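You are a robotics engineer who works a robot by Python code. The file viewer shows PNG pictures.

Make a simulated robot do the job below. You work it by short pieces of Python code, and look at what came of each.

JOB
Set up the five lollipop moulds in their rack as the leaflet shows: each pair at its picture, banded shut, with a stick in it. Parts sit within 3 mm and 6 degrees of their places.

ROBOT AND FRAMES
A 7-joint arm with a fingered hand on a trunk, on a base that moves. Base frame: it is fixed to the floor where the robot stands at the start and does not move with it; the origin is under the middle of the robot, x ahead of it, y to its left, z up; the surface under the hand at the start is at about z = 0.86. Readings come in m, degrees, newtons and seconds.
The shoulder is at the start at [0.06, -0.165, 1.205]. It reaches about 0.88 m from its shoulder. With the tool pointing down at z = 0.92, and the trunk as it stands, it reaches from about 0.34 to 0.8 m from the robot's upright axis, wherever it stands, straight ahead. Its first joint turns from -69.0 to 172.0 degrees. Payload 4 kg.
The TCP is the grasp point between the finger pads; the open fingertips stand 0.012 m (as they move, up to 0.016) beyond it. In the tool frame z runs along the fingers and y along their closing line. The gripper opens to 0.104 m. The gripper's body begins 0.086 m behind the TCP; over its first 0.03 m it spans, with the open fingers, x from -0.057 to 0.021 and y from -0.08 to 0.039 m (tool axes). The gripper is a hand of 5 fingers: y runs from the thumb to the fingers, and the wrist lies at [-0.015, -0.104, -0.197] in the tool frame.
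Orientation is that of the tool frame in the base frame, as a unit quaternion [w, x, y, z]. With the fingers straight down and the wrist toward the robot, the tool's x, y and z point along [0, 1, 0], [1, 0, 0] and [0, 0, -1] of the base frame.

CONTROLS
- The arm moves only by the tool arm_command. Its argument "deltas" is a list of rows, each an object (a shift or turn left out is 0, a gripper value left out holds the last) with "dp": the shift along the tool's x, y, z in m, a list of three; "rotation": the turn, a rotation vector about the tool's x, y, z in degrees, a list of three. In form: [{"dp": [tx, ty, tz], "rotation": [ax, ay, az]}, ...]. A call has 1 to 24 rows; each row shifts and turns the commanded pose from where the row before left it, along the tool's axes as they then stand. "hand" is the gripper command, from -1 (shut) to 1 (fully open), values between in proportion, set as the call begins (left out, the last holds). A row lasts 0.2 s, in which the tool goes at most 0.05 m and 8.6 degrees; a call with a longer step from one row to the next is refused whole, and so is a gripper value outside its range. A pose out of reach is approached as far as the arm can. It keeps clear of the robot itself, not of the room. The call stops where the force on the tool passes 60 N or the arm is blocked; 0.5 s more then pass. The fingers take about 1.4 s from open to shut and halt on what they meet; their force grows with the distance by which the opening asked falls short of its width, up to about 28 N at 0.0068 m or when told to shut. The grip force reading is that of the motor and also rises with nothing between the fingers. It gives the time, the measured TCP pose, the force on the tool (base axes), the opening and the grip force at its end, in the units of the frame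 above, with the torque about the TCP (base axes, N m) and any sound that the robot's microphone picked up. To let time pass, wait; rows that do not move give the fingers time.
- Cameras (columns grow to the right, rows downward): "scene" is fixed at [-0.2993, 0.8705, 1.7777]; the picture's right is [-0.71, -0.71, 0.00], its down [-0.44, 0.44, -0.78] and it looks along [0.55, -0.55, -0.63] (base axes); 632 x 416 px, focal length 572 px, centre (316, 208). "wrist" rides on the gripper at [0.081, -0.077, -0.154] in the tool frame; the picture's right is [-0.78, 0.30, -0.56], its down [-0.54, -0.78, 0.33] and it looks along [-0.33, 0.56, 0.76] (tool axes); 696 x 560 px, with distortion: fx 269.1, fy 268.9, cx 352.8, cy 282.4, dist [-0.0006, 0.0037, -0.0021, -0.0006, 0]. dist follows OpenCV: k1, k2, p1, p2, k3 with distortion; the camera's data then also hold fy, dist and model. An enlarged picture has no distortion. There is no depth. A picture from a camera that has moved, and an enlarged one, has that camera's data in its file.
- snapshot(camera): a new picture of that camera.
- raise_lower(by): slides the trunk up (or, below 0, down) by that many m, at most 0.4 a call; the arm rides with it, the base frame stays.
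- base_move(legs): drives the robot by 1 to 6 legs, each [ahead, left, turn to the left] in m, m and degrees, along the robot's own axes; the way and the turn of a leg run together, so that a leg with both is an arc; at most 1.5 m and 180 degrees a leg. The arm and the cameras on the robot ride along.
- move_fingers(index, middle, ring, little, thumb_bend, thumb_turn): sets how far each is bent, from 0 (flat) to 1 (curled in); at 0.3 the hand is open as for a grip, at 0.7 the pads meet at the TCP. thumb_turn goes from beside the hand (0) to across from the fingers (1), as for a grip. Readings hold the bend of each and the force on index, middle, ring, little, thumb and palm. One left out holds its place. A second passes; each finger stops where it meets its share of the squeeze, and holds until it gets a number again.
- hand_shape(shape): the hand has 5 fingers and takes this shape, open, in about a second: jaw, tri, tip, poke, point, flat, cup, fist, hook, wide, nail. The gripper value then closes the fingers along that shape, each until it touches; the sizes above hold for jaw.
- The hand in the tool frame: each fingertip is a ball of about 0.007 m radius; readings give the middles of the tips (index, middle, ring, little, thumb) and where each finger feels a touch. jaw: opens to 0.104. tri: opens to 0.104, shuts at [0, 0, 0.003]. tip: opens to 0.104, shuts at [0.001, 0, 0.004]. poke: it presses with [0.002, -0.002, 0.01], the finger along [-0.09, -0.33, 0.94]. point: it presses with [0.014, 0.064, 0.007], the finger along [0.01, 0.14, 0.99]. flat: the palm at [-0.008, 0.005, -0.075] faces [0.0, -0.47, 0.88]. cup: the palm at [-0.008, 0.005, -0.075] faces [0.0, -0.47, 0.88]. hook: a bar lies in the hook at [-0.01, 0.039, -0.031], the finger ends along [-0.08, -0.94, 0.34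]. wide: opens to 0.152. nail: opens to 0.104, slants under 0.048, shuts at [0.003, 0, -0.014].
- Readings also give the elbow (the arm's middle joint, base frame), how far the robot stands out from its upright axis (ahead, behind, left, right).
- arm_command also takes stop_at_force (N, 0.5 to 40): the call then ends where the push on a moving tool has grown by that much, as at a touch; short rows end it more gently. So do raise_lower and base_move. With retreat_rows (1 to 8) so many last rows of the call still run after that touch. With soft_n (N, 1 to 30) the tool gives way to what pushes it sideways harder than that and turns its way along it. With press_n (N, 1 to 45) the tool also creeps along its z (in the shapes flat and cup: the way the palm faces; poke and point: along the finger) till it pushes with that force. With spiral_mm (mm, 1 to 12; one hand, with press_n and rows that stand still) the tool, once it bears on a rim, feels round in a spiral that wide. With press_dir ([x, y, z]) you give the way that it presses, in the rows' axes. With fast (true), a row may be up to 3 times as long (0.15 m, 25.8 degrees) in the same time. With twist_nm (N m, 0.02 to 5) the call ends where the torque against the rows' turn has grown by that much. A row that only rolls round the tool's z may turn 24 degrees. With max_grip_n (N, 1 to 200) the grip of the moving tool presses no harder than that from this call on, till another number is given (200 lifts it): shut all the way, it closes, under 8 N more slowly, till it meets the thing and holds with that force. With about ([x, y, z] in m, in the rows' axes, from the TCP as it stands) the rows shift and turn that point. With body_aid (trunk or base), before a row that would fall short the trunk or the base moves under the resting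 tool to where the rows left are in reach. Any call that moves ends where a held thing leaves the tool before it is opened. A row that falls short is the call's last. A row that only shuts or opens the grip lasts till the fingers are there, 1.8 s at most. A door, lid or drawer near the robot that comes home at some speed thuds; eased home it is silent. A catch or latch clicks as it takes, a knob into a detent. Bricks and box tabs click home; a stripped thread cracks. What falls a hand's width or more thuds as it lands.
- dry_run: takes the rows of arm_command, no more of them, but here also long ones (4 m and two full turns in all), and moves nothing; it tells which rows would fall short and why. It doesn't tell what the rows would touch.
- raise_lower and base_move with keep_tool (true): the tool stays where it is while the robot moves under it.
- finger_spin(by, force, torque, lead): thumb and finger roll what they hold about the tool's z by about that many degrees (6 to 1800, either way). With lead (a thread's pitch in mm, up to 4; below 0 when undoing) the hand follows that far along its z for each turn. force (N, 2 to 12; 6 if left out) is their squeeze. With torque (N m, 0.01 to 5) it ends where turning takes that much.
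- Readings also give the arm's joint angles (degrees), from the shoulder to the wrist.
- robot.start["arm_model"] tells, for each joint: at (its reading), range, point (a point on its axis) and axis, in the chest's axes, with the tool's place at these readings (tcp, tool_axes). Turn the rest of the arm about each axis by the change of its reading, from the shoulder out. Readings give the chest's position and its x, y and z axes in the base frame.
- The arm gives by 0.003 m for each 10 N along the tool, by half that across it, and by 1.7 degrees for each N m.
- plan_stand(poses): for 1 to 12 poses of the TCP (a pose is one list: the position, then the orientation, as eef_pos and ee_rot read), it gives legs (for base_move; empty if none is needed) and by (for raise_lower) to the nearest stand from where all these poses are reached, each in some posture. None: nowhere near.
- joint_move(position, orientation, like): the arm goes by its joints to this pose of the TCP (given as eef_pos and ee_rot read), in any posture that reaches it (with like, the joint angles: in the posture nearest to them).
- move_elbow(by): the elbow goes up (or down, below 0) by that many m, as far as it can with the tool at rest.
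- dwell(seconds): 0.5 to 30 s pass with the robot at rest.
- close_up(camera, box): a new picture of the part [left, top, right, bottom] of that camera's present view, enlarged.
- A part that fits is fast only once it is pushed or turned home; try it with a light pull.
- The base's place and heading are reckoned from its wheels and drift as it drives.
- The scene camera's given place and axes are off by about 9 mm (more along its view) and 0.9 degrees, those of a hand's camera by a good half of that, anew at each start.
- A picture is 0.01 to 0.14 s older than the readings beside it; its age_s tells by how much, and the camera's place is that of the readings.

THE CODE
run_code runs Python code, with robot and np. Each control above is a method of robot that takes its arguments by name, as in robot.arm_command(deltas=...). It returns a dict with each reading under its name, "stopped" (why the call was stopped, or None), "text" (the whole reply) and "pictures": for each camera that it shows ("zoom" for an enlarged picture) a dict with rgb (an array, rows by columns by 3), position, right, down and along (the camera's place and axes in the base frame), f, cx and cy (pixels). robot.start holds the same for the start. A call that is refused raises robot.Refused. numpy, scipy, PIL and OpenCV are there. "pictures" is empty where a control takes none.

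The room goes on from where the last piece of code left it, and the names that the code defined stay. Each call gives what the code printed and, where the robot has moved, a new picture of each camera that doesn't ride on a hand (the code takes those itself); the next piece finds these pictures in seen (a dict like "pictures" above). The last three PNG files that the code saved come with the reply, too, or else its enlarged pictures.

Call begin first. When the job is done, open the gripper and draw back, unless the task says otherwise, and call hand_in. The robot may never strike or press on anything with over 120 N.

Request:
begin()

```text
The code runs in /workdir/runs/start0.
time_s: 0.0
eef_pos: [0.3426, 0.1711, 1.274]
ee_rot: [0.0, 0.707, 0.707, 0.0]
ft_force: [-0.2, 0.0, 0.4]
torque: [0.02, -0.01, 0.02]
opening: 0.1034
grasp_force: 0.0
shape: jaw
bend: [0.3, 0.3, 0.3, 0.3, 0.3, 0.97]
finger forces: [0.0, 0.0, 0.0, 0.0, 0.0, 0.0]
fingertips: [[0.0061, 0.0586, 0.0027], [-0.0107, 0.0592, 0.0036], [-0.028, 0.0591, -0.0002], [-0.043, 0.0572, -0.0185], [0.0004, -0.0595, 0.0025]]
joint angles: [126.7, -0.3, -71.2, 100.5, -86.8, 108.5, -78.7]
elbow: [0.3307, -0.1426, 1.4141]
trunk travel left (down, up): [-0.7, 0.21]
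robot x, y, heading: [-0.001, -0.003, -0.1]
stands out: [0.418, 0.24, 0.24, 0.24]
chest position: [0.0029, -0.0013, 1.2059]
chest axes: [[1.0, 0.0, -0.002], [0.0, 1.0, 0.0005], [0.002, -0.0005, 1.0]]
at 0 s; pictures: scene
```

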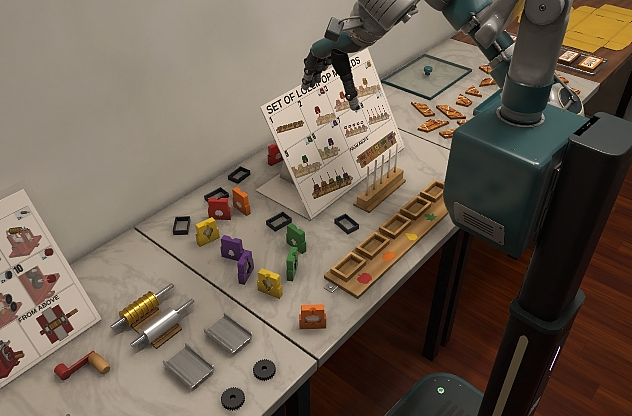

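```python
from PIL import Image
import cv2, json
print({k:v for k,v in robot.start.items() if k not in('pictures','text')})
def save(p,name):
    Image.fromarray(p['rgb']).save(name)
r=robot.close_up(camera='scene',box=[255,45,415,225]); save(r['pictures']['zoom'],'a.png')
print({k:v for k,v in r['pictures']['zoom'].items() if k!='rgb'}, r['pictures']['zoom']['rgb'].shape)
r=robot.close_up(camera='scene',box=[160,135,340,335]); save(r['pictures']['zoom'],'b.png')
r=robot.snapshot(camera='wrist'); save(r['pictures']['wrist'],'c.png')
print({k:v for k,v in r['pictures']['wrist'].items() if k!='rgb'})
```

```text
{'stopped': None, 'time_s': 0.0, 'eef_pos': [0.3426, 0.1711, 1.274], 'ee_rot': [0.0, 0.707, 0.707, 0.0], 'ft_force': [-0.2, 0.0, 0.4], 'torque': [0.02, -0.01, 0.02], 'opening': 0.1034, 'grasp_force': 0.0, 'shape': 'jaw', 'bend': [0.3, 0.3, 0.3, 0.3, 0.3, 0.97], 'finger forces': [0.0, 0.0, 0.0, 0.0, 0.0, 0.0], 'fingertips': [[0.0061, 0.0586, 0.0027], [-0.0107, 0.0592, 0.0036], [-0.028, 0.0591, -0.0002], [-0.043, 0.0572, -0.0185], [0.0004, -0.0595, 0.0025]], 'joint angles': [126.7, -0.3, -71.2, 100.5, -86.8, 108.5, -78.7], 'elbow': [0.3307, -0.1426, 1.4141], 'trunk travel left (down, up)': [-0.7, 0.21], 'robot x, y, heading': [-0.001, -0.003, -0.1], 'stands out': [0.418, 0.24, 0.24, 0.24], 'chest position': [0.0029, -0.0013, 1.2059], 'chest axes': [[1.0, 0.0, -0.002], [0.0, 1.0, 0.0005], [0.002, -0.0005, 1.0]], 'arm_model': {'at': [126.72, -0.31, -71.21, 100.47, -86.79, 108.55, -78.69], 'range': [[-66.0, 170.0], [-23.0, 147.0], [-147.0, 147.0], [2.0, 144.0], [-164.0, 164.0], [-115.0, 115.0], [-172.0, 172.0]], 'point': [[0.0575, -0.0945, 0.0001], [0.0575, -0.1645, 0.0001], [0.1392, -0.1639, 0.0612], [0.3257, -0.1436, 0.209], [0.306, -0.0448, 0.2362], [0.2322, 0.1576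, 0.2669], [0.2654, 0.1575, 0.2231]], 'axis': [[0.0, -1.0, 0.0005], [0.5995, -0.0004, -0.8004], [0.8004, 0.0057, 0.5995], [-0.5661, -0.3218, 0.7589], [-0.3393, 0.93, 0.1412], [-0.7817, -0.1953, -0.5923], [0.604, -0.0007, -0.797]], 'slides': [False, False, False, False, False, False, False], 'tcp': [0.3372, 0.1725, 0.0699], 'tool_axes': [[0.0011, 1.0, 0.0], [1.0, -0.0011, 0.0027], [0.0027, 0.0, -1.0]]}}
{'position': array([-0.2993,  0.8705,  1.7777]), 'right': array([-0.7073, -0.7069,  0.    ]), 'down': array([-0.4441,  0.4443, -0.7781]), 'along': array([ 0.5501, -0.5503, -0.6282]), 'f': 1320.7, 'cx': 272.1, 'cy': 376.7, 'age_s': 0.057} (416, 632, 3)
{'position': array([0.266 , 0.2519, 1.4287]), 'right': array([ 0.2943, -0.7775,  0.5557]), 'down': array([-0.7788, -0.5321, -0.3321]), 'along': array([ 0.5539, -0.335 , -0.7622]), 'f': 269.1, 'cx': 352.8, 'cy': 282.4, 'fy': 268.9, 'dist': array([-0.0006,  0.0037, -0.0021, -0.0006,  0.    ]), 'model': 'radial', 'age_s': 0.021}
at 0 s; pictures: a.png, b.png, c.png
```

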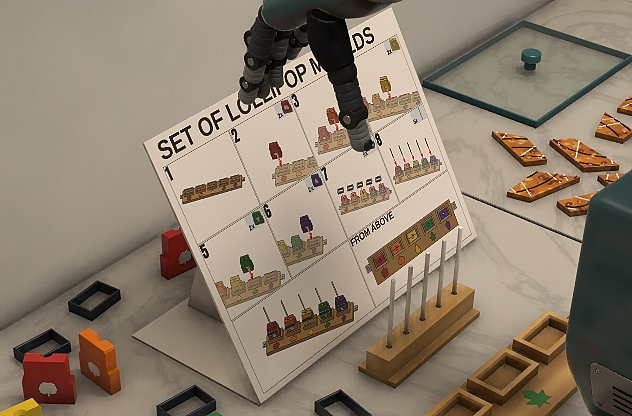

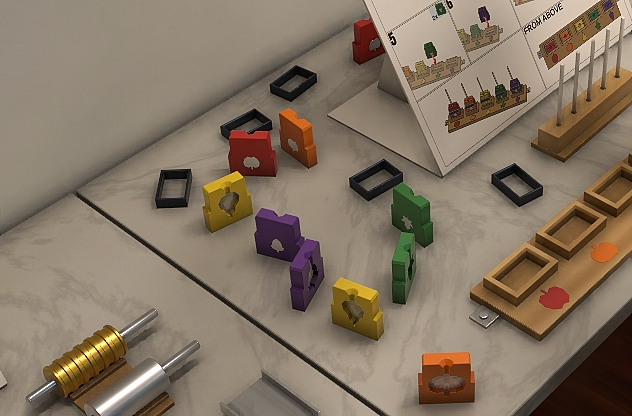

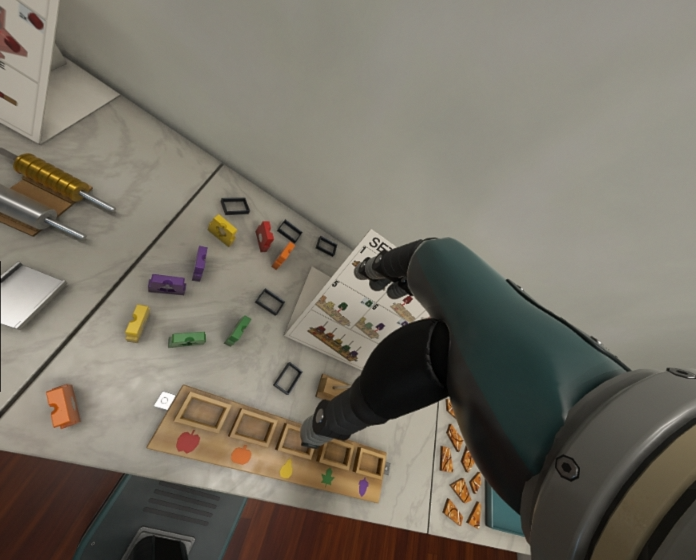

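```python
r=robot.close_up(camera='scene',box=[260,90,365,160]); save(r['pictures']['zoom'],'a.png')
r=robot.close_up(camera='scene',box=[275,140,380,210]); save(r['pictures']['zoom'],'b.png')
r=robot.close_up(camera='scene',box=[320,100,425,170]); save(r['pictures']['zoom'],'c.png')
```

```text
at 0 s; pictures: a.png, b.png, c.png
```

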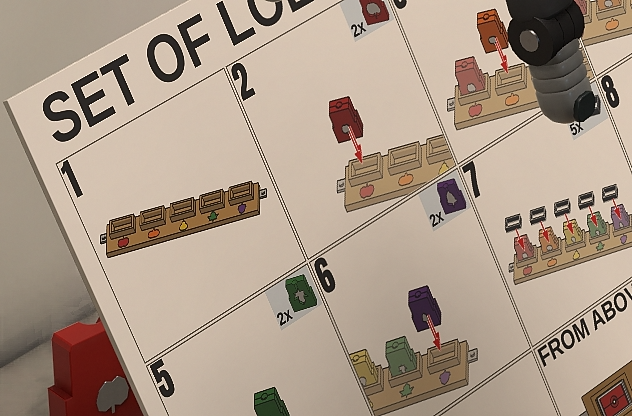

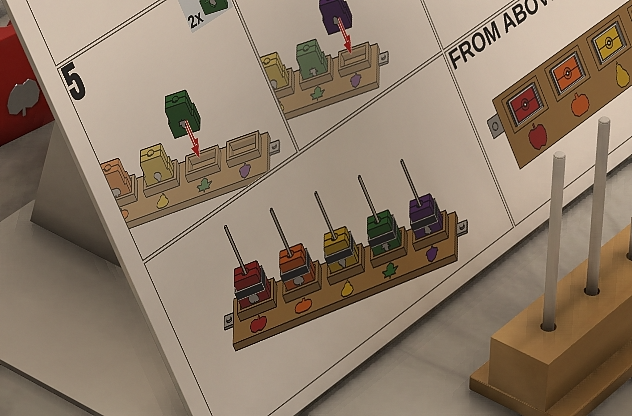

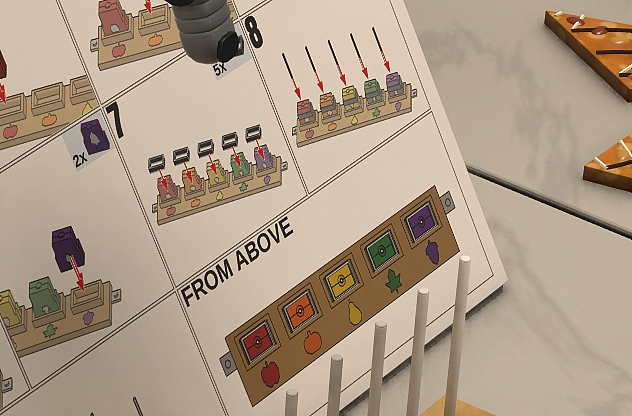

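```python
helpers = r'''
import numpy as np, cv2, pickle
from PIL import Image, ImageDraw
from scipy.spatial.transform import Rotation as Rot
np.set_printoptions(precision=4,suppress=True,linewidth=160)
S={}
def q2R(q): return Rot.from_quat([q[1],q[2],q[3],q[0]]).as_matrix()
def R2q(R):
    q=Rot.from_matrix(R).as_quat(); return [float(q[3]),float(q[0]),float(q[1]),float(q[2])]
R0=np.array([[0,1,0],[1,0,0],[0,0,-1.]])
def Rz(d): return Rot.from_euler('z',d,degrees=True).as_matrix()
def Rx(d): return Rot.from_euler('x',d,degrees=True).as_matrix()
def Ry(d): return Rot.from_euler('y',d,degrees=True).as_matrix()
def Rdown(yaw): return Rz(yaw)@R0
def save(p,name):
    Image.fromarray(p['rgb'] if isinstance(p,dict) else p).save(name)
def ray(p,u,v):
    fx=p['f']; fy=p.get('fy',fx)
    x=(u-p['cx'])/fx; y=(v-p['cy'])/fy
    if 'dist' in p and p['dist'] is not None:
        K=np.array([[fx,0,p['cx']],[0,fy,p['cy']],[0,0,1.]])
        x,y=cv2.undistortPoints(np.array([[[u,v]]],float),K,np.array(p['dist'],float))[0,0]
    d=np.array(p['along'])+x*np.array(p['right'])+y*np.array(p['down'])
    return np.array(p['position']),d/np.linalg.norm(d)
def hit(p,u,v,z):
    o,d=ray(p,u,v); return o+d*(z-o[2])/d[2]
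def proj(p,X):
    X=np.atleast_2d(X)-np.array(p['position'])
    c=np.stack([X@p['right'],X@p['down'],X@p['along']],1)
    x=c[:,0]/c[:,2]; y=c[:,1]/c[:,2]
    if 'dist' in p and p['dist'] is not None:
        k1,k2,p1,p2,k3=p['dist']; r2=x*x+y*y; s=1+k1*r2+k2*r2*r2+k3*r2**3
        x,y=x*s+2*p1*x*y+p2*(r2+2*x*x), y*s+p1*(r2+2*y*y)+2*p2*x*y
    return np.stack([p['cx']+p['f']*x,p['cy']+p.get('fy',p['f'])*y],1)
def tri(rays):
    A=np.zeros((3,3)); b=np.zeros(3)
    for o,d in rays:
        M=np.eye(3)-np.outer(d,d); A+=M; b+=M@o
    X=np.linalg.solve(A,b)
    return X,[np.linalg.norm(np.cross(X-o,d)) for o,d in rays]
'''
open('helpers.py','w').write(helpers); exec(helpers)
sc=robot.start['pictures']['scene']
for n,(u,v) in dict(orA=(313,328),yelA=(270,294),grA=(291,279),grB=(297,249),puA=(244,280),puB=(232,257),yelB=(208,242),redA=(219,219),orB=(241,211),redB=(275,164),b1=(182,227),b2=(216,197),b3=(238,176),b4=(279,223),b5=(346,226),rackL=(358,296),rackL2=(325,277),stL=(369,211),stR=(405,182),leafL=(311,220),leafR=(404,148),leafbase=(256,190),edge=(317,362)).items():
    print(n,hit(sc,u,v,0.86))
```

```text
orA [0.2346 0.345  0.86  ]
yelA [0.3659 0.3453 0.86  ]
grA [0.3665 0.2828 0.86  ]
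grB [0.4275 0.2065 0.86  ]
puA [0.4377 0.3584 0.86  ]
puB [0.5142 0.3313 0.86  ]
yelB [0.5951 0.3395 0.86  ]
redA [0.6447 0.2687 0.86  ]
orB [0.6305 0.2098 0.86  ]
redB [0.7262 0.0085 0.86  ]
b1 [0.6845 0.3517 0.86  ]
b2 [0.7219 0.2193 0.86  ]
b3 [0.7548 0.1191 0.86  ]
b4 [0.5273 0.1732 0.86  ]
b5 [0.4023 0.0643 0.86  ]
rackL [0.2279 0.2156 0.86  ]
rackL2 [0.3175 0.2252 0.86  ]
stL [ 0.4005 -0.02    0.86  ]
stR [ 0.4131 -0.1831  0.86  ]
leafL [0.4795 0.1091 0.86  ]
leafR [ 0.5198 -0.3147  0.86  ]
leafbase [0.6711 0.1255 0.86  ]
edge [0.1708 0.3975 0.86  ]
at 0 s; pictures: none, as the robot has not moved
```

```python
helpers2 = r'''
def upd(r):
    S['r']=r; S['p']=np.array(r['eef_pos'],float); S['R']=q2R(r['ee_rot']); return r
def rows_to(p0,R0_,p1,R1,step=0.03,ang=7.0,n=None):
    rv=Rot.from_matrix(R0_.T@R1).as_rotvec()
    if n is None: n=max(1,int(np.ceil(max(np.linalg.norm(p1-p0)/step,np.degrees(np.linalg.norm(rv))/ang)-1e-9)))
    rows=[];R=R0_.copy();dR=Rot.from_rotvec(rv/n).as_matrix()
    for i in range(n):
        rows.append({'dp':[float(x) for x in R.T@((p1-p0)/n)],'rotation':[float(x) for x in np.degrees(rv/n)]}); R=R@dR
    return rows
def brief(r=None):
    r=r or S['r']
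    R=q2R(r['ee_rot']); 
    print('t',r['time_s'],'p',r['eef_pos'],'yaw %.1f'%np.degrees(np.arctan2(R[1,1],R[0,1])),'z',R[:,2].round(3),'F',r['ft_force'],'T',r['torque'],'open',r['opening'],'ff',r['finger forces'],'stop',r['stopped'], 'snd' , r.get('sound',''))
def move(p=None,R=None,step=0.03,ang=7.0,quiet=False,**kw):
    p=S['p'].copy() if p is None else np.array(p,float); R=S['R'] if R is None else R
    rows=rows_to(S['p'],S['R'],p,R,step,ang)
    while rows:
        r=upd(robot.arm_command(deltas=rows[:24],**kw)); rows=rows[24:]
        if r['stopped']: break
    if not quiet or r['stopped']: brief(r)
    return r
def dry(p,R,p0=None,R0_=None):
    rows=rows_to(S['p'] if p0 is None else p0,S['R'] if R0_ is None else R0_,np.array(p,float),R,n=8)
    return robot.dry_run(deltas=rows)
PICS={}
def snap(name,cam='wrist',show=True):
    r=robot.snapshot(camera=cam); p=r['pictures'][cam]
    p=dict(p); p['tcp']=S['p'].copy(); p['R']=S['R'].copy(); PICS[name]=p
    if show: save(p,name+'.png')
    return p
def zoom(name,box,cam='wrist',show=True):
    r=robot.close_up(camera=cam,box=[int(b) for b in box]); p=dict(r['pictures']['zoom']); p['tcp']=S['p'].copy(); p['R']=S['R'].copy(); PICS[name]=p
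    if show: save(p,name+'.png')
    return p
'''
open('helpers2.py','w').write(helpers2); exec(helpers2)
upd(robot.start)
snap('w0',show=False)
print(dry([0.36,0.25,1.12],Rdown(0))['text'])
r=move([0.36,0.25,1.12],Rdown(0))
print(r['text']); print(r.keys())
snap('w1')
```

```text
every row is in reach
fingertips at the last pose, as now bent (base frame): [[0.417, 0.257, 1.117], [0.418, 0.24, 1.116], [0.418, 0.223, 1.12], [0.416, 0.208, 1.139], [0.3, 0.251, 1.119]]
t 2.3 p [0.3589, 0.2522, 1.1206] yaw 0.0 z [ 0.  0. -1.] F [0.1, 0.1, -0.3] T [-0.01, 0.02, 0.01] open 0.1034 ff [0.1, 0.0, 0.1, 0.0, 0.0, 0.1] stop None snd 
time_s: 2.3
eef_pos: [0.3589, 0.2522, 1.1206]
ee_rot: [0.0, 0.707, 0.707, 0.0]
ft_force: [0.1, 0.1, -0.3]
torque: [-0.01, 0.02, 0.01]
opening: 0.1034
grasp_force: 0.0
shape: jaw
bend: [0.3, 0.3, 0.3, 0.3, 0.3, 0.97]
finger forces: [0.1, 0.0, 0.1, 0.0, 0.0, 0.1]
fingertips: [[0.0061, 0.0586, 0.0027], [-0.0107, 0.0592, 0.0036], [-0.028, 0.0591, -0.0002], [-0.043, 0.0572, -0.0185], [0.0004, -0.0595, 0.0025]]
joint angles: [123.9, -13.4, -92.2, 99.0, -93.2, 89.0, -67.4]
elbow: [0.3306, -0.0693, 1.3884]
joints allow a turn about the tool's z of: [30.0, -90.0]
trunk travel left (down, up): [-0.7, 0.21]
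robot x, y, heading: [-0.001, -0.003, -0.1]
stands out: [0.435, 0.24, 0.285, 0.24]
chest position: [0.0031, -0.0002, 1.2048]
chest axes: [[1.0, 0.0, -0.0021], [0.0, 1.0, -0.0002], [0.0021, 0.0002, 1.0]]
dict_keys(['stopped', 'text', 'time_s', 'eef_pos', 'ee_rot', 'ft_force', 'torque', 'opening', 'grasp_force', 'shape', 'bend', 'finger forces', 'fingertips', 'joint angles', 'elbow', "joints allow a turn about the tool's z of", 'trunk travel left (down, up)', 'robot x, y, heading', 'stands out', 'chest position', 'chest axes', 'pictures'])
at 2 s; pictures: scene, w1.png
```

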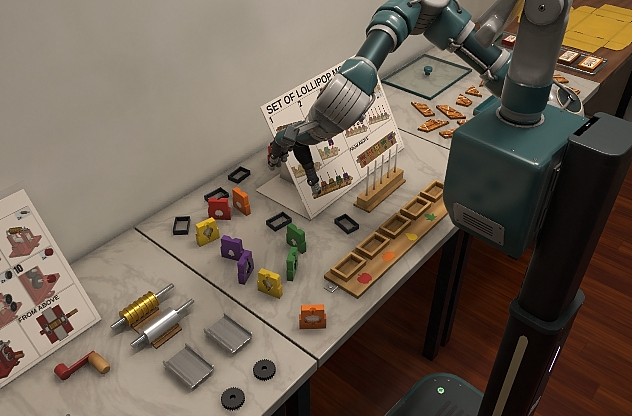

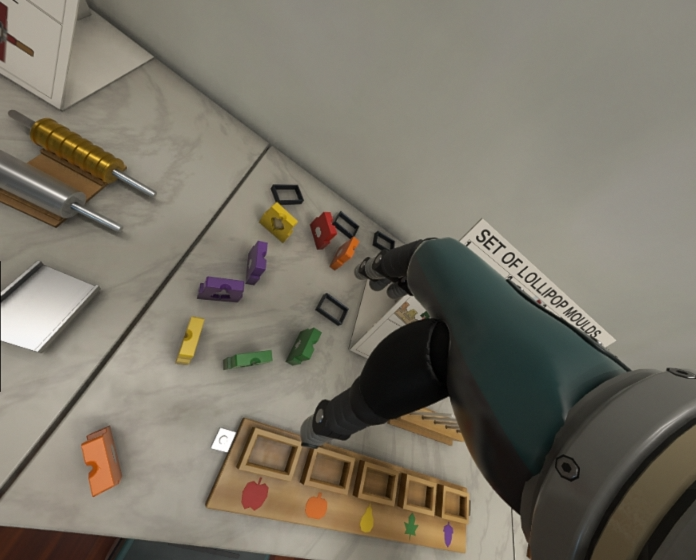

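```python
z=zoom('z1',[160,230,340,380]); print({k:v for k,v in z.items() if k!='rgb'}, z['rgb'].shape)
zoom('z2',[200,400,400,560])
zoom('z3',[250,160,410,290])
```

```text
{'position': array([0.2823, 0.3346, 1.2755]), 'right': array([ 0.2972, -0.7762,  0.556 ]), 'down': array([-0.7778, -0.5346, -0.3306]), 'along': array([ 0.5539, -0.3342, -0.7626]), 'f': 1005.4, 'cx': 731.6, 'cy': 195.5, 'age_s': 0.05, 'tcp': array([0.3589, 0.2522, 1.1206]), 'R': array([[ 0.,  1.,  0.],
       [ 1.,  0.,  0.],
       [ 0.,  0., -1.]])} (562, 696, 3)
at 2 s; pictures: z1.png, z2.png, z3.png
```

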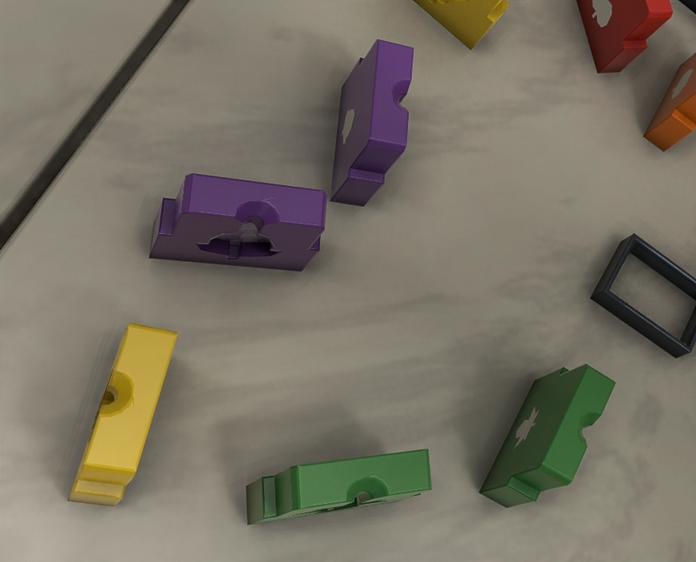

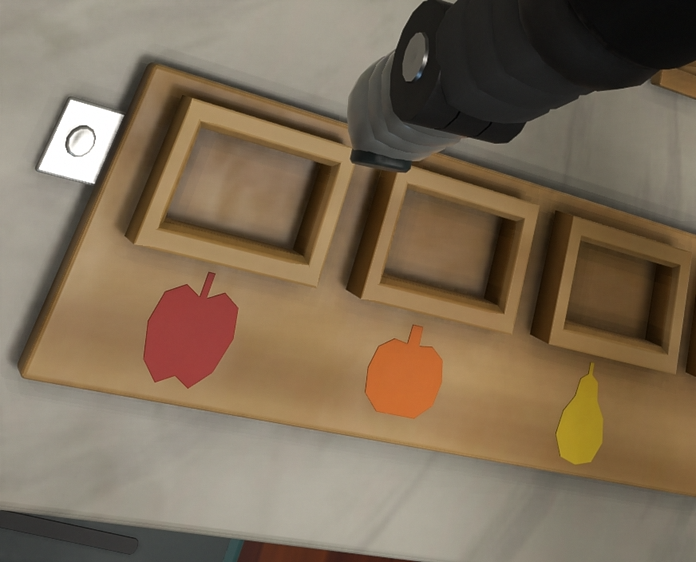

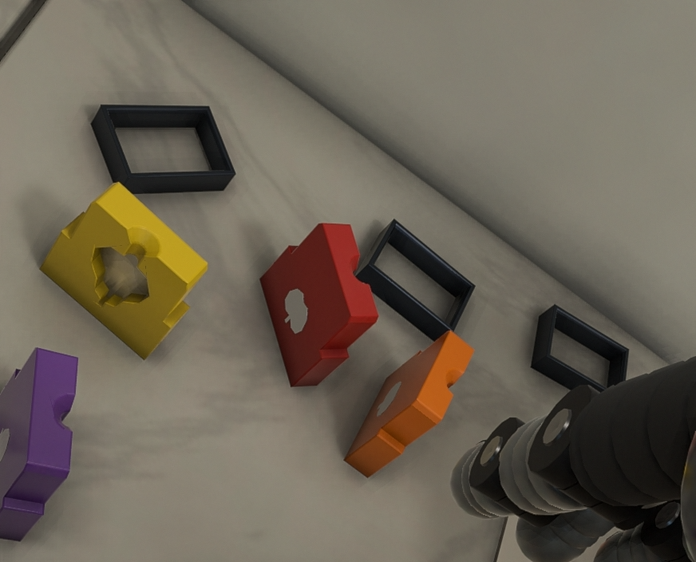

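```python
import time
t=time.time()
for box in ([0,0,232,187],[232,0,464,187],[100,100,216,193],[0,0,696,560]):
    z=zoom('zz',box,show=False); print(box,z['f'],z['cx'],z['cy'],z['rgb'].shape,z['right'],z['position'],time.time()-t)
```

```text
[0, 0, 232, 187] 813.1 1053.2 843.2 (562, 696, 3) [ 0.2972 -0.7762  0.556 ] [0.2823 0.3346 1.2755] 0.667757511138916
[232, 0, 464, 187] 808.6 361.9 844.0 (562, 696, 3) [ 0.2972 -0.7762  0.556 ] [0.2823 0.3346 1.2755] 1.1684942245483398
[100, 100, 216, 193] 1624.5 1516.9 1094.9 (562, 696, 3) [ 0.2972 -0.7762  0.556 ] [0.2823 0.3346 1.2755] 1.690185546875
[0, 0, 696, 560] 270.8 350.7 281.4 (562, 696, 3) [ 0.2972 -0.7762  0.556 ] [0.2823 0.3346 1.2755] 2.2683279514312744
at 2 s; pictures: 017_zoom.png, 018_zoom.png, 019_zoom.png
```

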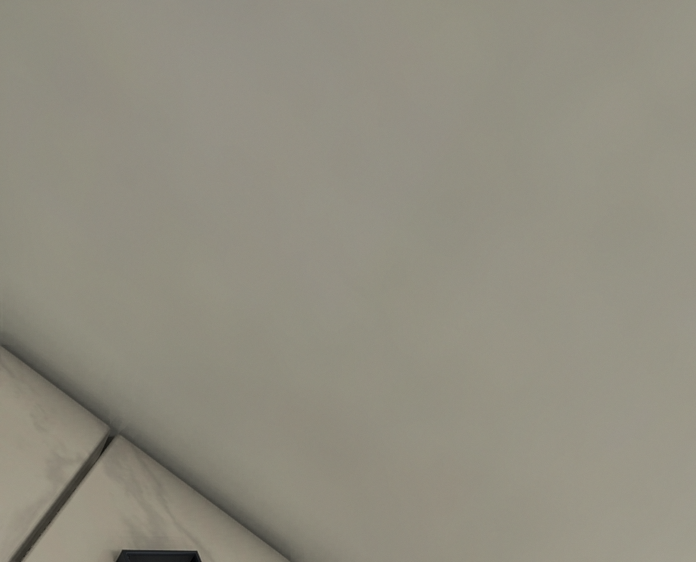

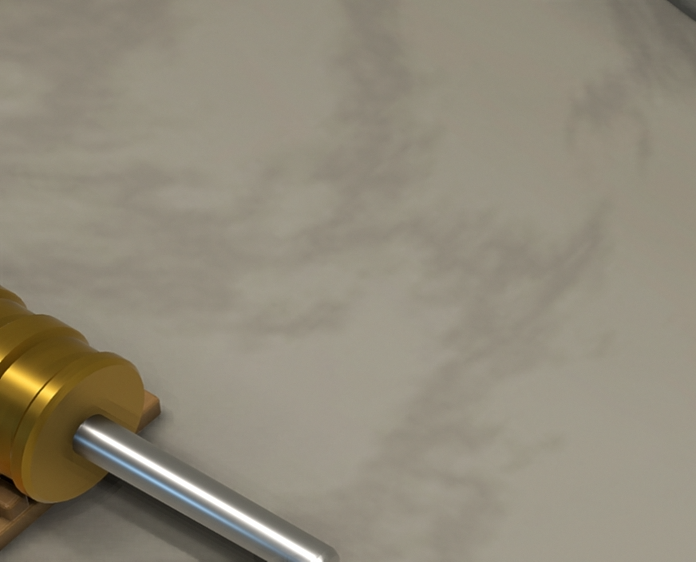

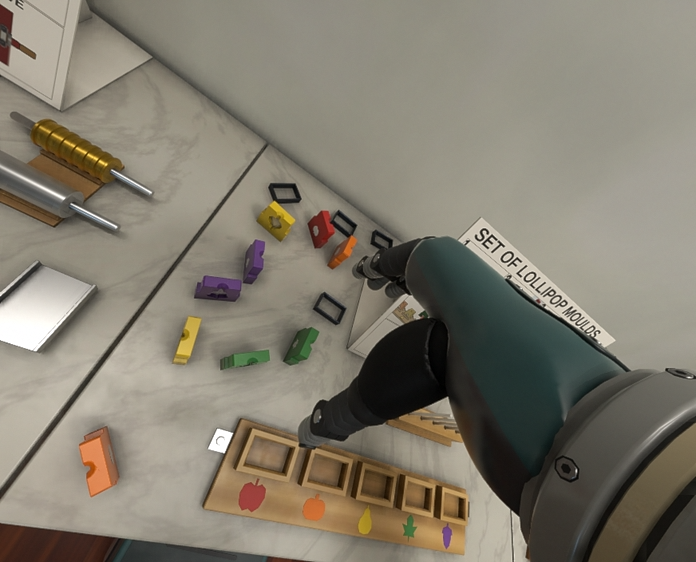

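```python
helpers3 = r'''
def big(name,k=3,region=(0,0,696,560),show=False):
    # tiled undistorted wrist picture, k times enlarged
    tw,th=696/k,560/k
    x0,y0,x1,y1=region
    nx=int(np.ceil((x1-x0-8)/(tw-8)-1e-6)); ny=int(np.ceil((y1-y0-8)/(th-8)-1e-6))
    xs=np.linspace(x0,x1-tw,nx) if nx>1 else [x0]; ys=np.linspace(y0,y1-th,ny) if ny>1 else [y0]
    F=269.1*k; W=int((x1-x0)*k); H=int((y1-y0)*k); CX=(352.8-x0)*k; CY=(282.4-y0)*k
    acc=np.zeros((H,W,3),np.float32); wt=np.zeros((H,W),np.float32)
    for x in xs:
        for y in ys:
            if x>=455 and y>=330: continue
            z=dict(robot.close_up(camera='wrist',box=[int(x),int(y),int(x+tw),int(y+th)])['pictures']['zoom'])
            s=F/z['f']; M=np.array([[s,0,CX-s*z['cx']],[0,s,CY-s*z['cy']]])
            h,w=z['rgb'].shape[:2]
            m=np.minimum.outer(np.minimum(np.arange(h),np.arange(h)[::-1]),np.minimum(np.arange(w),np.arange(w)[::-1])).astype(np.float32)
            m=np.clip(m-1,0,20)
            mm=cv2.warpAffine(m,M,(W,H)); acc+=cv2.warpAffine(z['rgb'].astype(np.float32),M,(W,H),flags=cv2.INTER_CUBIC)*mm[...,None]; wt+=mm
    rgb=np.clip(acc/np.maximum(wt,1e-6)[...,None],0,255).astype(np.uint8)
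    p=dict(rgb=rgb,position=z['position'],right=z['right'],down=z['down'],along=z['along'],f=F,cx=CX,cy=CY,tcp=S['p'].copy(),R=S['R'].copy())
    PICS[name]=p
    if show: save(p,name+'.png')
    return p
def dummy(name='_.png'):
    Image.fromarray(np.zeros((8,8,3),np.uint8)).save(name)
'''
open('helpers3.py','w').write(helpers3); exec(helpers3)
big('c0')
poses=[([0.33,0.20,1.06],Rdown(20)),([0.33,0.22,1.05],Rdown(-30)),([0.36,0.25,1.08],Rdown(-70))]
for i,(p,R) in enumerate(poses):
    d=dry(p,R)['text']; print(d.split('\n')[0])
    if d.startswith('every'):
        move(p,R); print(S['r']['joint angles'],S['r']['elbow']); big('c%d'%(i+1)); snap('w%d'%(i+2))
```

```text
every row is in reach
t 3.5 p [0.3306, 0.2013, 1.0607] yaw 20.0 z [ 0.001  0.002 -1.   ] F [-0.6, 0.4, 0.8] T [0.0, 0.03, 0.05] open 0.1034 ff [0.0, 0.1, 0.1, 0.0, 0.0, 0.0] stop None snd 
[112.2, -2.7, -93.1, 120.2, -109.1, 84.5, -73.2] [0.373, -0.1297, 1.3276]
every row is in reach
t 6.1 p [0.3291, 0.2184, 1.0481] yaw -30.0 z [ 0.  0. -1.] F [-0.1, -0.6, 0.9] T [0.0, -0.02, 0.0] open 0.1034 ff [0.2, 0.0, 0.0, 0.0, 0.1, 0.1] stop None snd 
[111.9, -19.9, -94.0, 99.7, -91.4, 106.8, -33.8] [0.3502, -0.0312, 1.3203]
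would fall short: row 4, 5, 6, 7, 8 (row 4: joint 2, 6 at its end (1 is at the shoulder); short by 0.006 m and 4.0 degrees; no clear posture reaches the last pose from here; it does with the base 0.071 m ahead and 0.071 to the left; it does with the tool turned by [14.0, 5.0, 0.0] degrees about the base axes; with body_aid the robot looks for a place from which the rows are in reach)
at 6 s; pictures: scene, w2.png, w3.png
```

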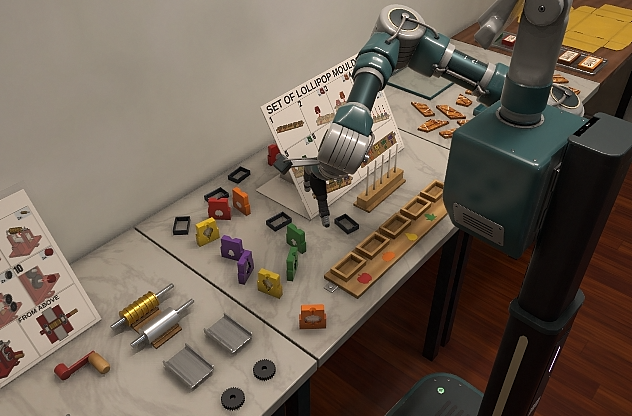

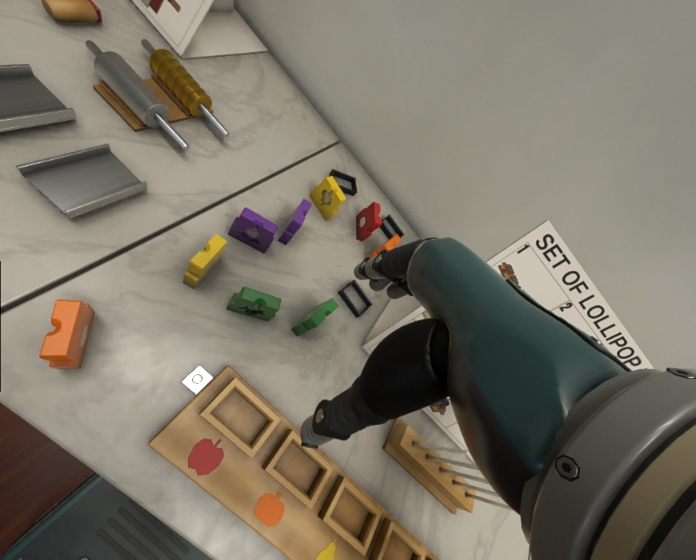

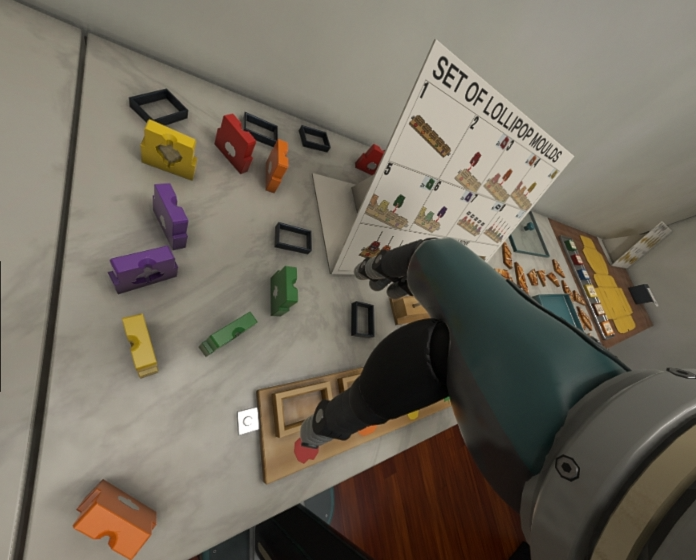

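```python
P=PICS
print('leaf TL',tri([ray(P['w3'],435,40),ray(P['w2'],549,221),ray(P['w1'],483,219),ray(sc,260,106)]))
print('leaf TR',tri([ray(P['w3'],573,157),ray(P['w1'],615,343)]))
print('leaf BL',tri([ray(P['w3'],330,272),ray(P['w2'],362,348),ray(P['w1'],350,349),ray(sc,311,220)]))
print('screw',tri([ray(P['w3'],247,421),ray(P['w2'],197,379),ray(P['w1'],223,439)]))
print('wall corner',tri([ray(P['w3'],86,35),ray(P['w2'],339,144),ray(P['w1'],270,147)]))
poses=[([0.30,0.05,1.08],Rdown(0)),([0.30,-0.08,1.08],Rdown(-30)),([0.30,-0.12,1.08],Rdown(10)),([0.33,0.02,1.08],Rdown(55))]
for i,(p,R) in enumerate(poses):
    d=dry(p,R)['text']; print(d.split('\n')[0])
    if d.startswith('every'):
        move(p,R); print(S['r']['joint angles'],S['r']['elbow']); big('c%d'%(i+3)); snap('w%d'%(i+4))
```

```text
leaf TL (array([0.6415, 0.1037, 1.113 ]), [np.float64(0.005248968769185621), np.float64(0.0024158171061188227), np.float64(0.008053499543940528), np.float64(0.009664667606347363)])
leaf TR (array([ 0.6146, -0.2657,  1.1288]), [np.float64(0.001852326080962012), np.float64(0.001852326080961984)])
leaf BL (array([0.4523, 0.1199, 0.8764]), [np.float64(0.00309791751899269), np.float64(0.009900170044503992), np.float64(0.002115079281953395), np.float64(0.012220534244578066)])
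screw (array([0.2666, 0.2404, 0.8538]), [np.float64(0.0019015372948069315), np.float64(0.0016867620860495762), np.float64(0.000751459512167855)])
wall corner (array([0.7616, 0.4318, 0.8451]), [np.float64(0.0015374365414926943), np.float64(0.0006545653465898389), np.float64(0.0009509552188508786)])
every row is in reach
t 7.9 p [0.2993, 0.0508, 1.0831] yaw 0.2 z [ 0.001 -0.001 -1.   ] F [-0.4, -0.4, 0.0] T [0.02, 0.03, 0.0] open 0.1037 ff [0.1, 0.0, 0.0, 0.1, 0.1, 0.0] stop None snd 
[121.4, 13.9, -91.7, 142.3, -95.9, 92.5, -51.9] [0.3454, -0.2248, 1.3799]
would fall short: row 2, 3, 4, 5, 6, 7 (row 2: joint 4 at its end (1 is at the shoulder); short by 0.01 m and 2.0 degrees; the last pose is in reach with the trunk moved by -0.1 m; with body_aid the robot looks for a place from which the rows are in reach)
would fall short: row 1, 2, 3, 4, 5, 6, 7, 8 (row 1: joint 4 at its end (1 is at the shoulder); short by 0.01 m and 1.0 degrees; the last pose is in reach with the trunk moved by -0.15 m; with body_aid the robot looks for a place from which the rows are in reach)
would fall short: row 2, 3, 4, 5, 6, 7, 8 (row 2: joint 4 at its end (1 is at the shoulder); short by 0.005 m and 6.0 degrees; another posture of the arm reaches the last pose; with body_aid the robot looks for a place from which the rows are in reach)
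at 8 s; pictures: scene, w4.png
```

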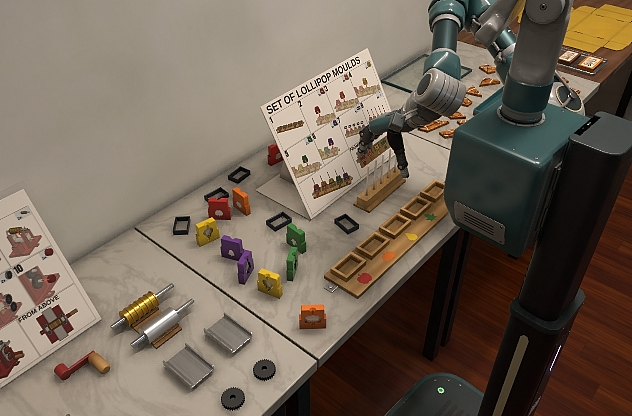

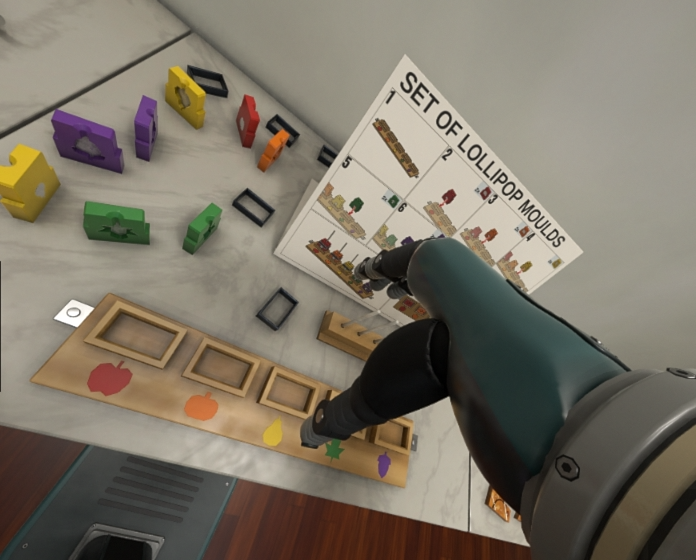

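```python
zoom('z1',[310,80,500,260]); 
poses=[([0.33,0.12,1.07],Ry(20)@Rdown(0)),([0.36,0.25,1.08],Ry(20)@Rdown(30)),([0.42,0.30,1.08],Rx(15)@Rdown(0)),([0.36,0.30,1.06],Rx(20)@Rdown(-50)),([0.36,0.2,1.06],Rdown(45))]
for i,(p,R) in enumerate(poses):
    d=dry(p,R)['text']; print(d.split('\n')[0])
    if d.startswith('every'):
        move(p,R); print(S['r']['joint angles'],S['r']['elbow']); big('c%d'%(i+4)); snap('w%d'%(i+5))
```

```text
every row is in reach
t 9.0 p [0.3304, 0.1174, 1.0668] yaw 0.3 z [-0.351  0.002 -0.936] F [-0.2, 0.0, 0.3] T [0.03, -0.03, -0.04] open 0.1037 ff [0.1, 0.0, 0.1, 0.0, 0.0, 0.0] stop None snd 
[111.5, 10.3, -91.7, 119.5, -86.3, 86.8, -71.0] [0.3737, -0.2067, 1.3283]
every row is in reach
t 10.4 p [0.3591, 0.2505, 1.0813] yaw 31.5 z [-0.337 -0.001 -0.941] F [0.4, 0.1, 0.5] T [-0.02, 0.01, 0.0] open 0.1037 ff [0.1, 0.0, 0.0, 0.1, 0.0, 0.1] stop None snd 
[104.7, -2.3, -87.6, 98.6, -91.9, 75.1, -103.4] [0.388, -0.1299, 1.2908]
every row is in reach
t 12.1 p [0.4218, 0.2996, 1.0796] yaw -0.4 z [ 0.005  0.259 -0.966] F [0.0, 0.2, -0.7] T [0.0, 0.01, 0.0] open 0.1037 ff [0.0, 0.1, 0.1, 0.0, 0.0, 0.0] stop None snd 
[107.7, -11.5, -93.2, 94.6, -113.4, 81.3, -64.1] [0.3735, -0.0795, 1.3029]
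every row is in reach
t 14.3 p [0.3593, 0.3021, 1.0595] yaw -48.4 z [-0.007  0.337 -0.941] F [-0.3, -0.1, 0.1] T [0.0, 0.02, 0.02] open 0.1037 ff [0.0, 0.1, 0.1, 0.0, 0.0, 0.1] stop None snd 
[106.3, -23.5, -90.0, 83.5, -93.4, 100.9, -20.5] [0.3511, -0.0117, 1.2918]
every row is in reach
t 18.3 p [0.363, 0.1985, 1.0597] yaw 45.1 z [-0.003  0.003 -1.   ] F [-0.8, 0.4, 0.6] T [0.0, -0.02, 0.01] open 0.1037 ff [0.0, 0.0, 0.1, 0.0, 0.1, 0.0] stop None snd 
[106.4, 7.8, -92.7, 119.2, -112.0, 68.4, -105.4] [0.3891, -0.1919, 1.2987]
at 18 s; pictures: scene, w7.png, w8.png, w9.png
```

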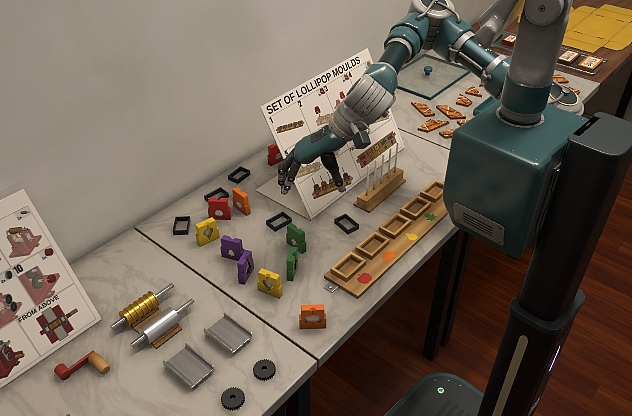

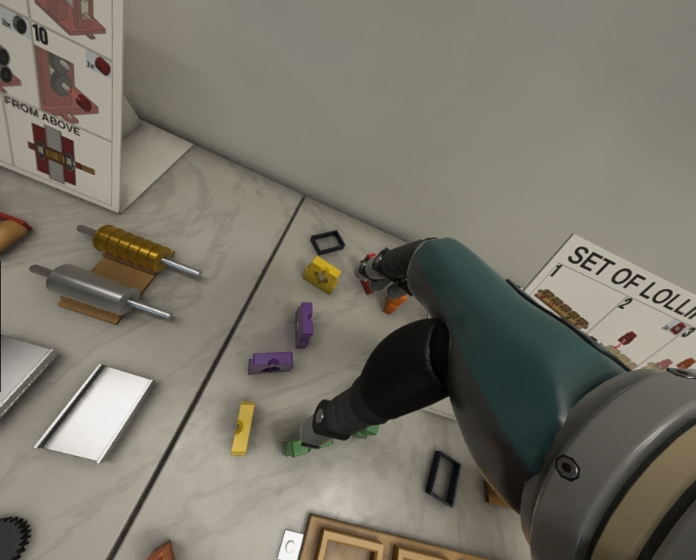

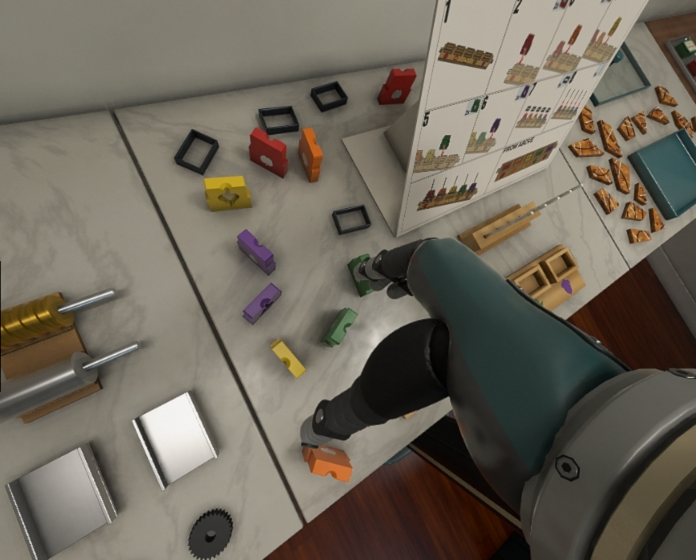

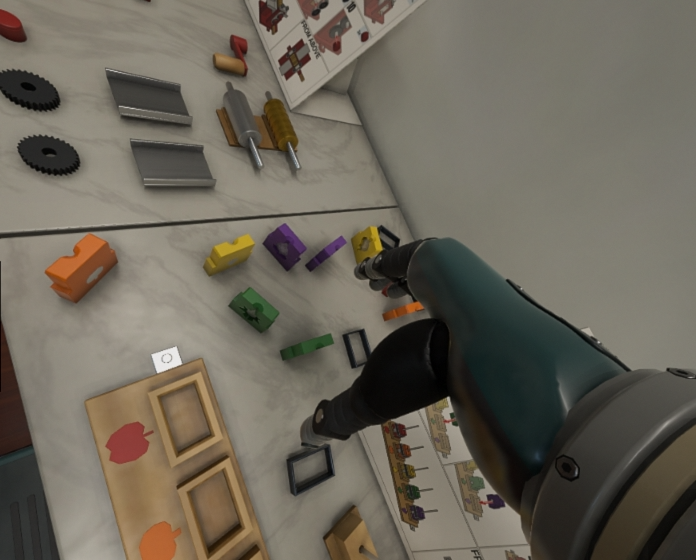

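```python
helpers4 = r'''
from scipy.optimize import least_squares
def ortho(p,z,x0,x1,y0,y1,res=0.0004):
    # top view: rows = -x (far at top), cols = -y (left = +y)
    xs=np.arange(x1,x0,-res); ys=np.arange(y1,y0,-res)
    X,Y=np.meshgrid(xs,ys,indexing='ij')
    Pn=np.stack([X.ravel(),Y.ravel(),np.full(X.size,z)],1)
    uv=proj(p,Pn).astype(np.float32); dep=(Pn-p['position'])@p['along']; uv[dep<0.02]=-100
    mu=uv[:,0].reshape(X.shape); mv=uv[:,1].reshape(X.shape)
    return cv2.remap(p['rgb'],mu,mv,cv2.INTER_CUBIC),mu,mv
HANDPOLY=np.array([[345,250],[410,230],[470,230],[630,360],[696,360],[696,560],[515,560],[440,410],[340,455],[292,455],[292,405],[370,325],[380,305],[345,290]],float)
def handmask(p):
    m=np.full(p['rgb'].shape[:2],255,np.uint8); k=p['f']/269.1
    poly=(HANDPOLY-[352.8,282.4])*k+[p['cx'],p['cy']]
    cv2.fillPoly(m,[poly.astype(np.int32)],0); m[:12]=0;m[-12:]=0;m[:,:12]=0;m[:,-12:]=0
    return m
'''
open('helpers4.py','w').write(helpers4); exec(helpers4)
names=['c%d'%i for i in range(9)]
sift=cv2.SIFT_create(nfeatures=9000,contrastThreshold=0.01)
FE={}
for n in names:
    p=PICS[n]; im,mu,mv=ortho(p,0.852,0.17,0.78,-0.25,0.65,0.0005)
    m=cv2.remap(handmask(p),mu,mv,cv2.INTER_NEAREST); m=cv2.erode(m,np.ones((15,15),np.uint8))
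    g=cv2.cvtColor(im,cv2.COLOR_RGB2GRAY).astype(np.float32)
    g=cv2.GaussianBlur(g,(0,0),1.0); b=cv2.GaussianBlur(g,(0,0),20); g=np.clip(128+128*np.tanh((g-b)/(b+10)*8),0,255).astype(np.uint8)
    kp=sift.detect(g,m)
    seen_=set(); k2=[]
    for k in kp:
        key=(round(k.pt[0],1),round(k.pt[1],1))
        if key in seen_ or k.size<3.5: continue
        seen_.add(key); k.angle=0; k2.append(k)
    kp,de=sift.compute(g,k2)
    pts=np.array([k.pt for k in kp],np.float32)
    Xw=np.stack([0.78-pts[:,1]*0.0005,0.65-pts[:,0]*0.0005,np.full(len(pts),0.852)],1)
    FE[n]=(Xw,de,proj(p,Xw)); print(n,len(kp))
M=[]
bf=cv2.BFMatcher()
for i,a in enumerate(names):
    for j,b in enumerate(names):
        if j<=i: continue
        ms=bf.knnMatch(FE[a][1],FE[b][1],k=2); c=0
        for m1,m2 in ms:
            if m1.distance<0.7*m2.distance and np.linalg.norm(FE[a][0][m1.queryIdx]-FE[b][0][m1.trainIdx])<0.02:
                M.append((i,j,*FE[a][2][m1.queryIdx],*FE[b][2][m1.trainIdx])); c+=1
        print(c,end=' ')
M=np.array(M); print(M.shape)
save(g,'a.png'); save(ortho(PICS['c0'],0.852,0.17,0.78,-0.25,0.65,0.0008)[0],'b.png')
```

```text
c0 2287
c1 2424
c2 2095
c3 2376
c4 2291
c5 2309
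c6 1936
c7 2837
c8 2360
554 479 232 229 623 516 427 431 262 301 272 498 411 291 765 264 304 236 182 327 169 404 132 163 178 299 231 153 208 277 577 364 518 462 400 251 (12390, 6)
at 18 s; pictures: a.png, b.png
```

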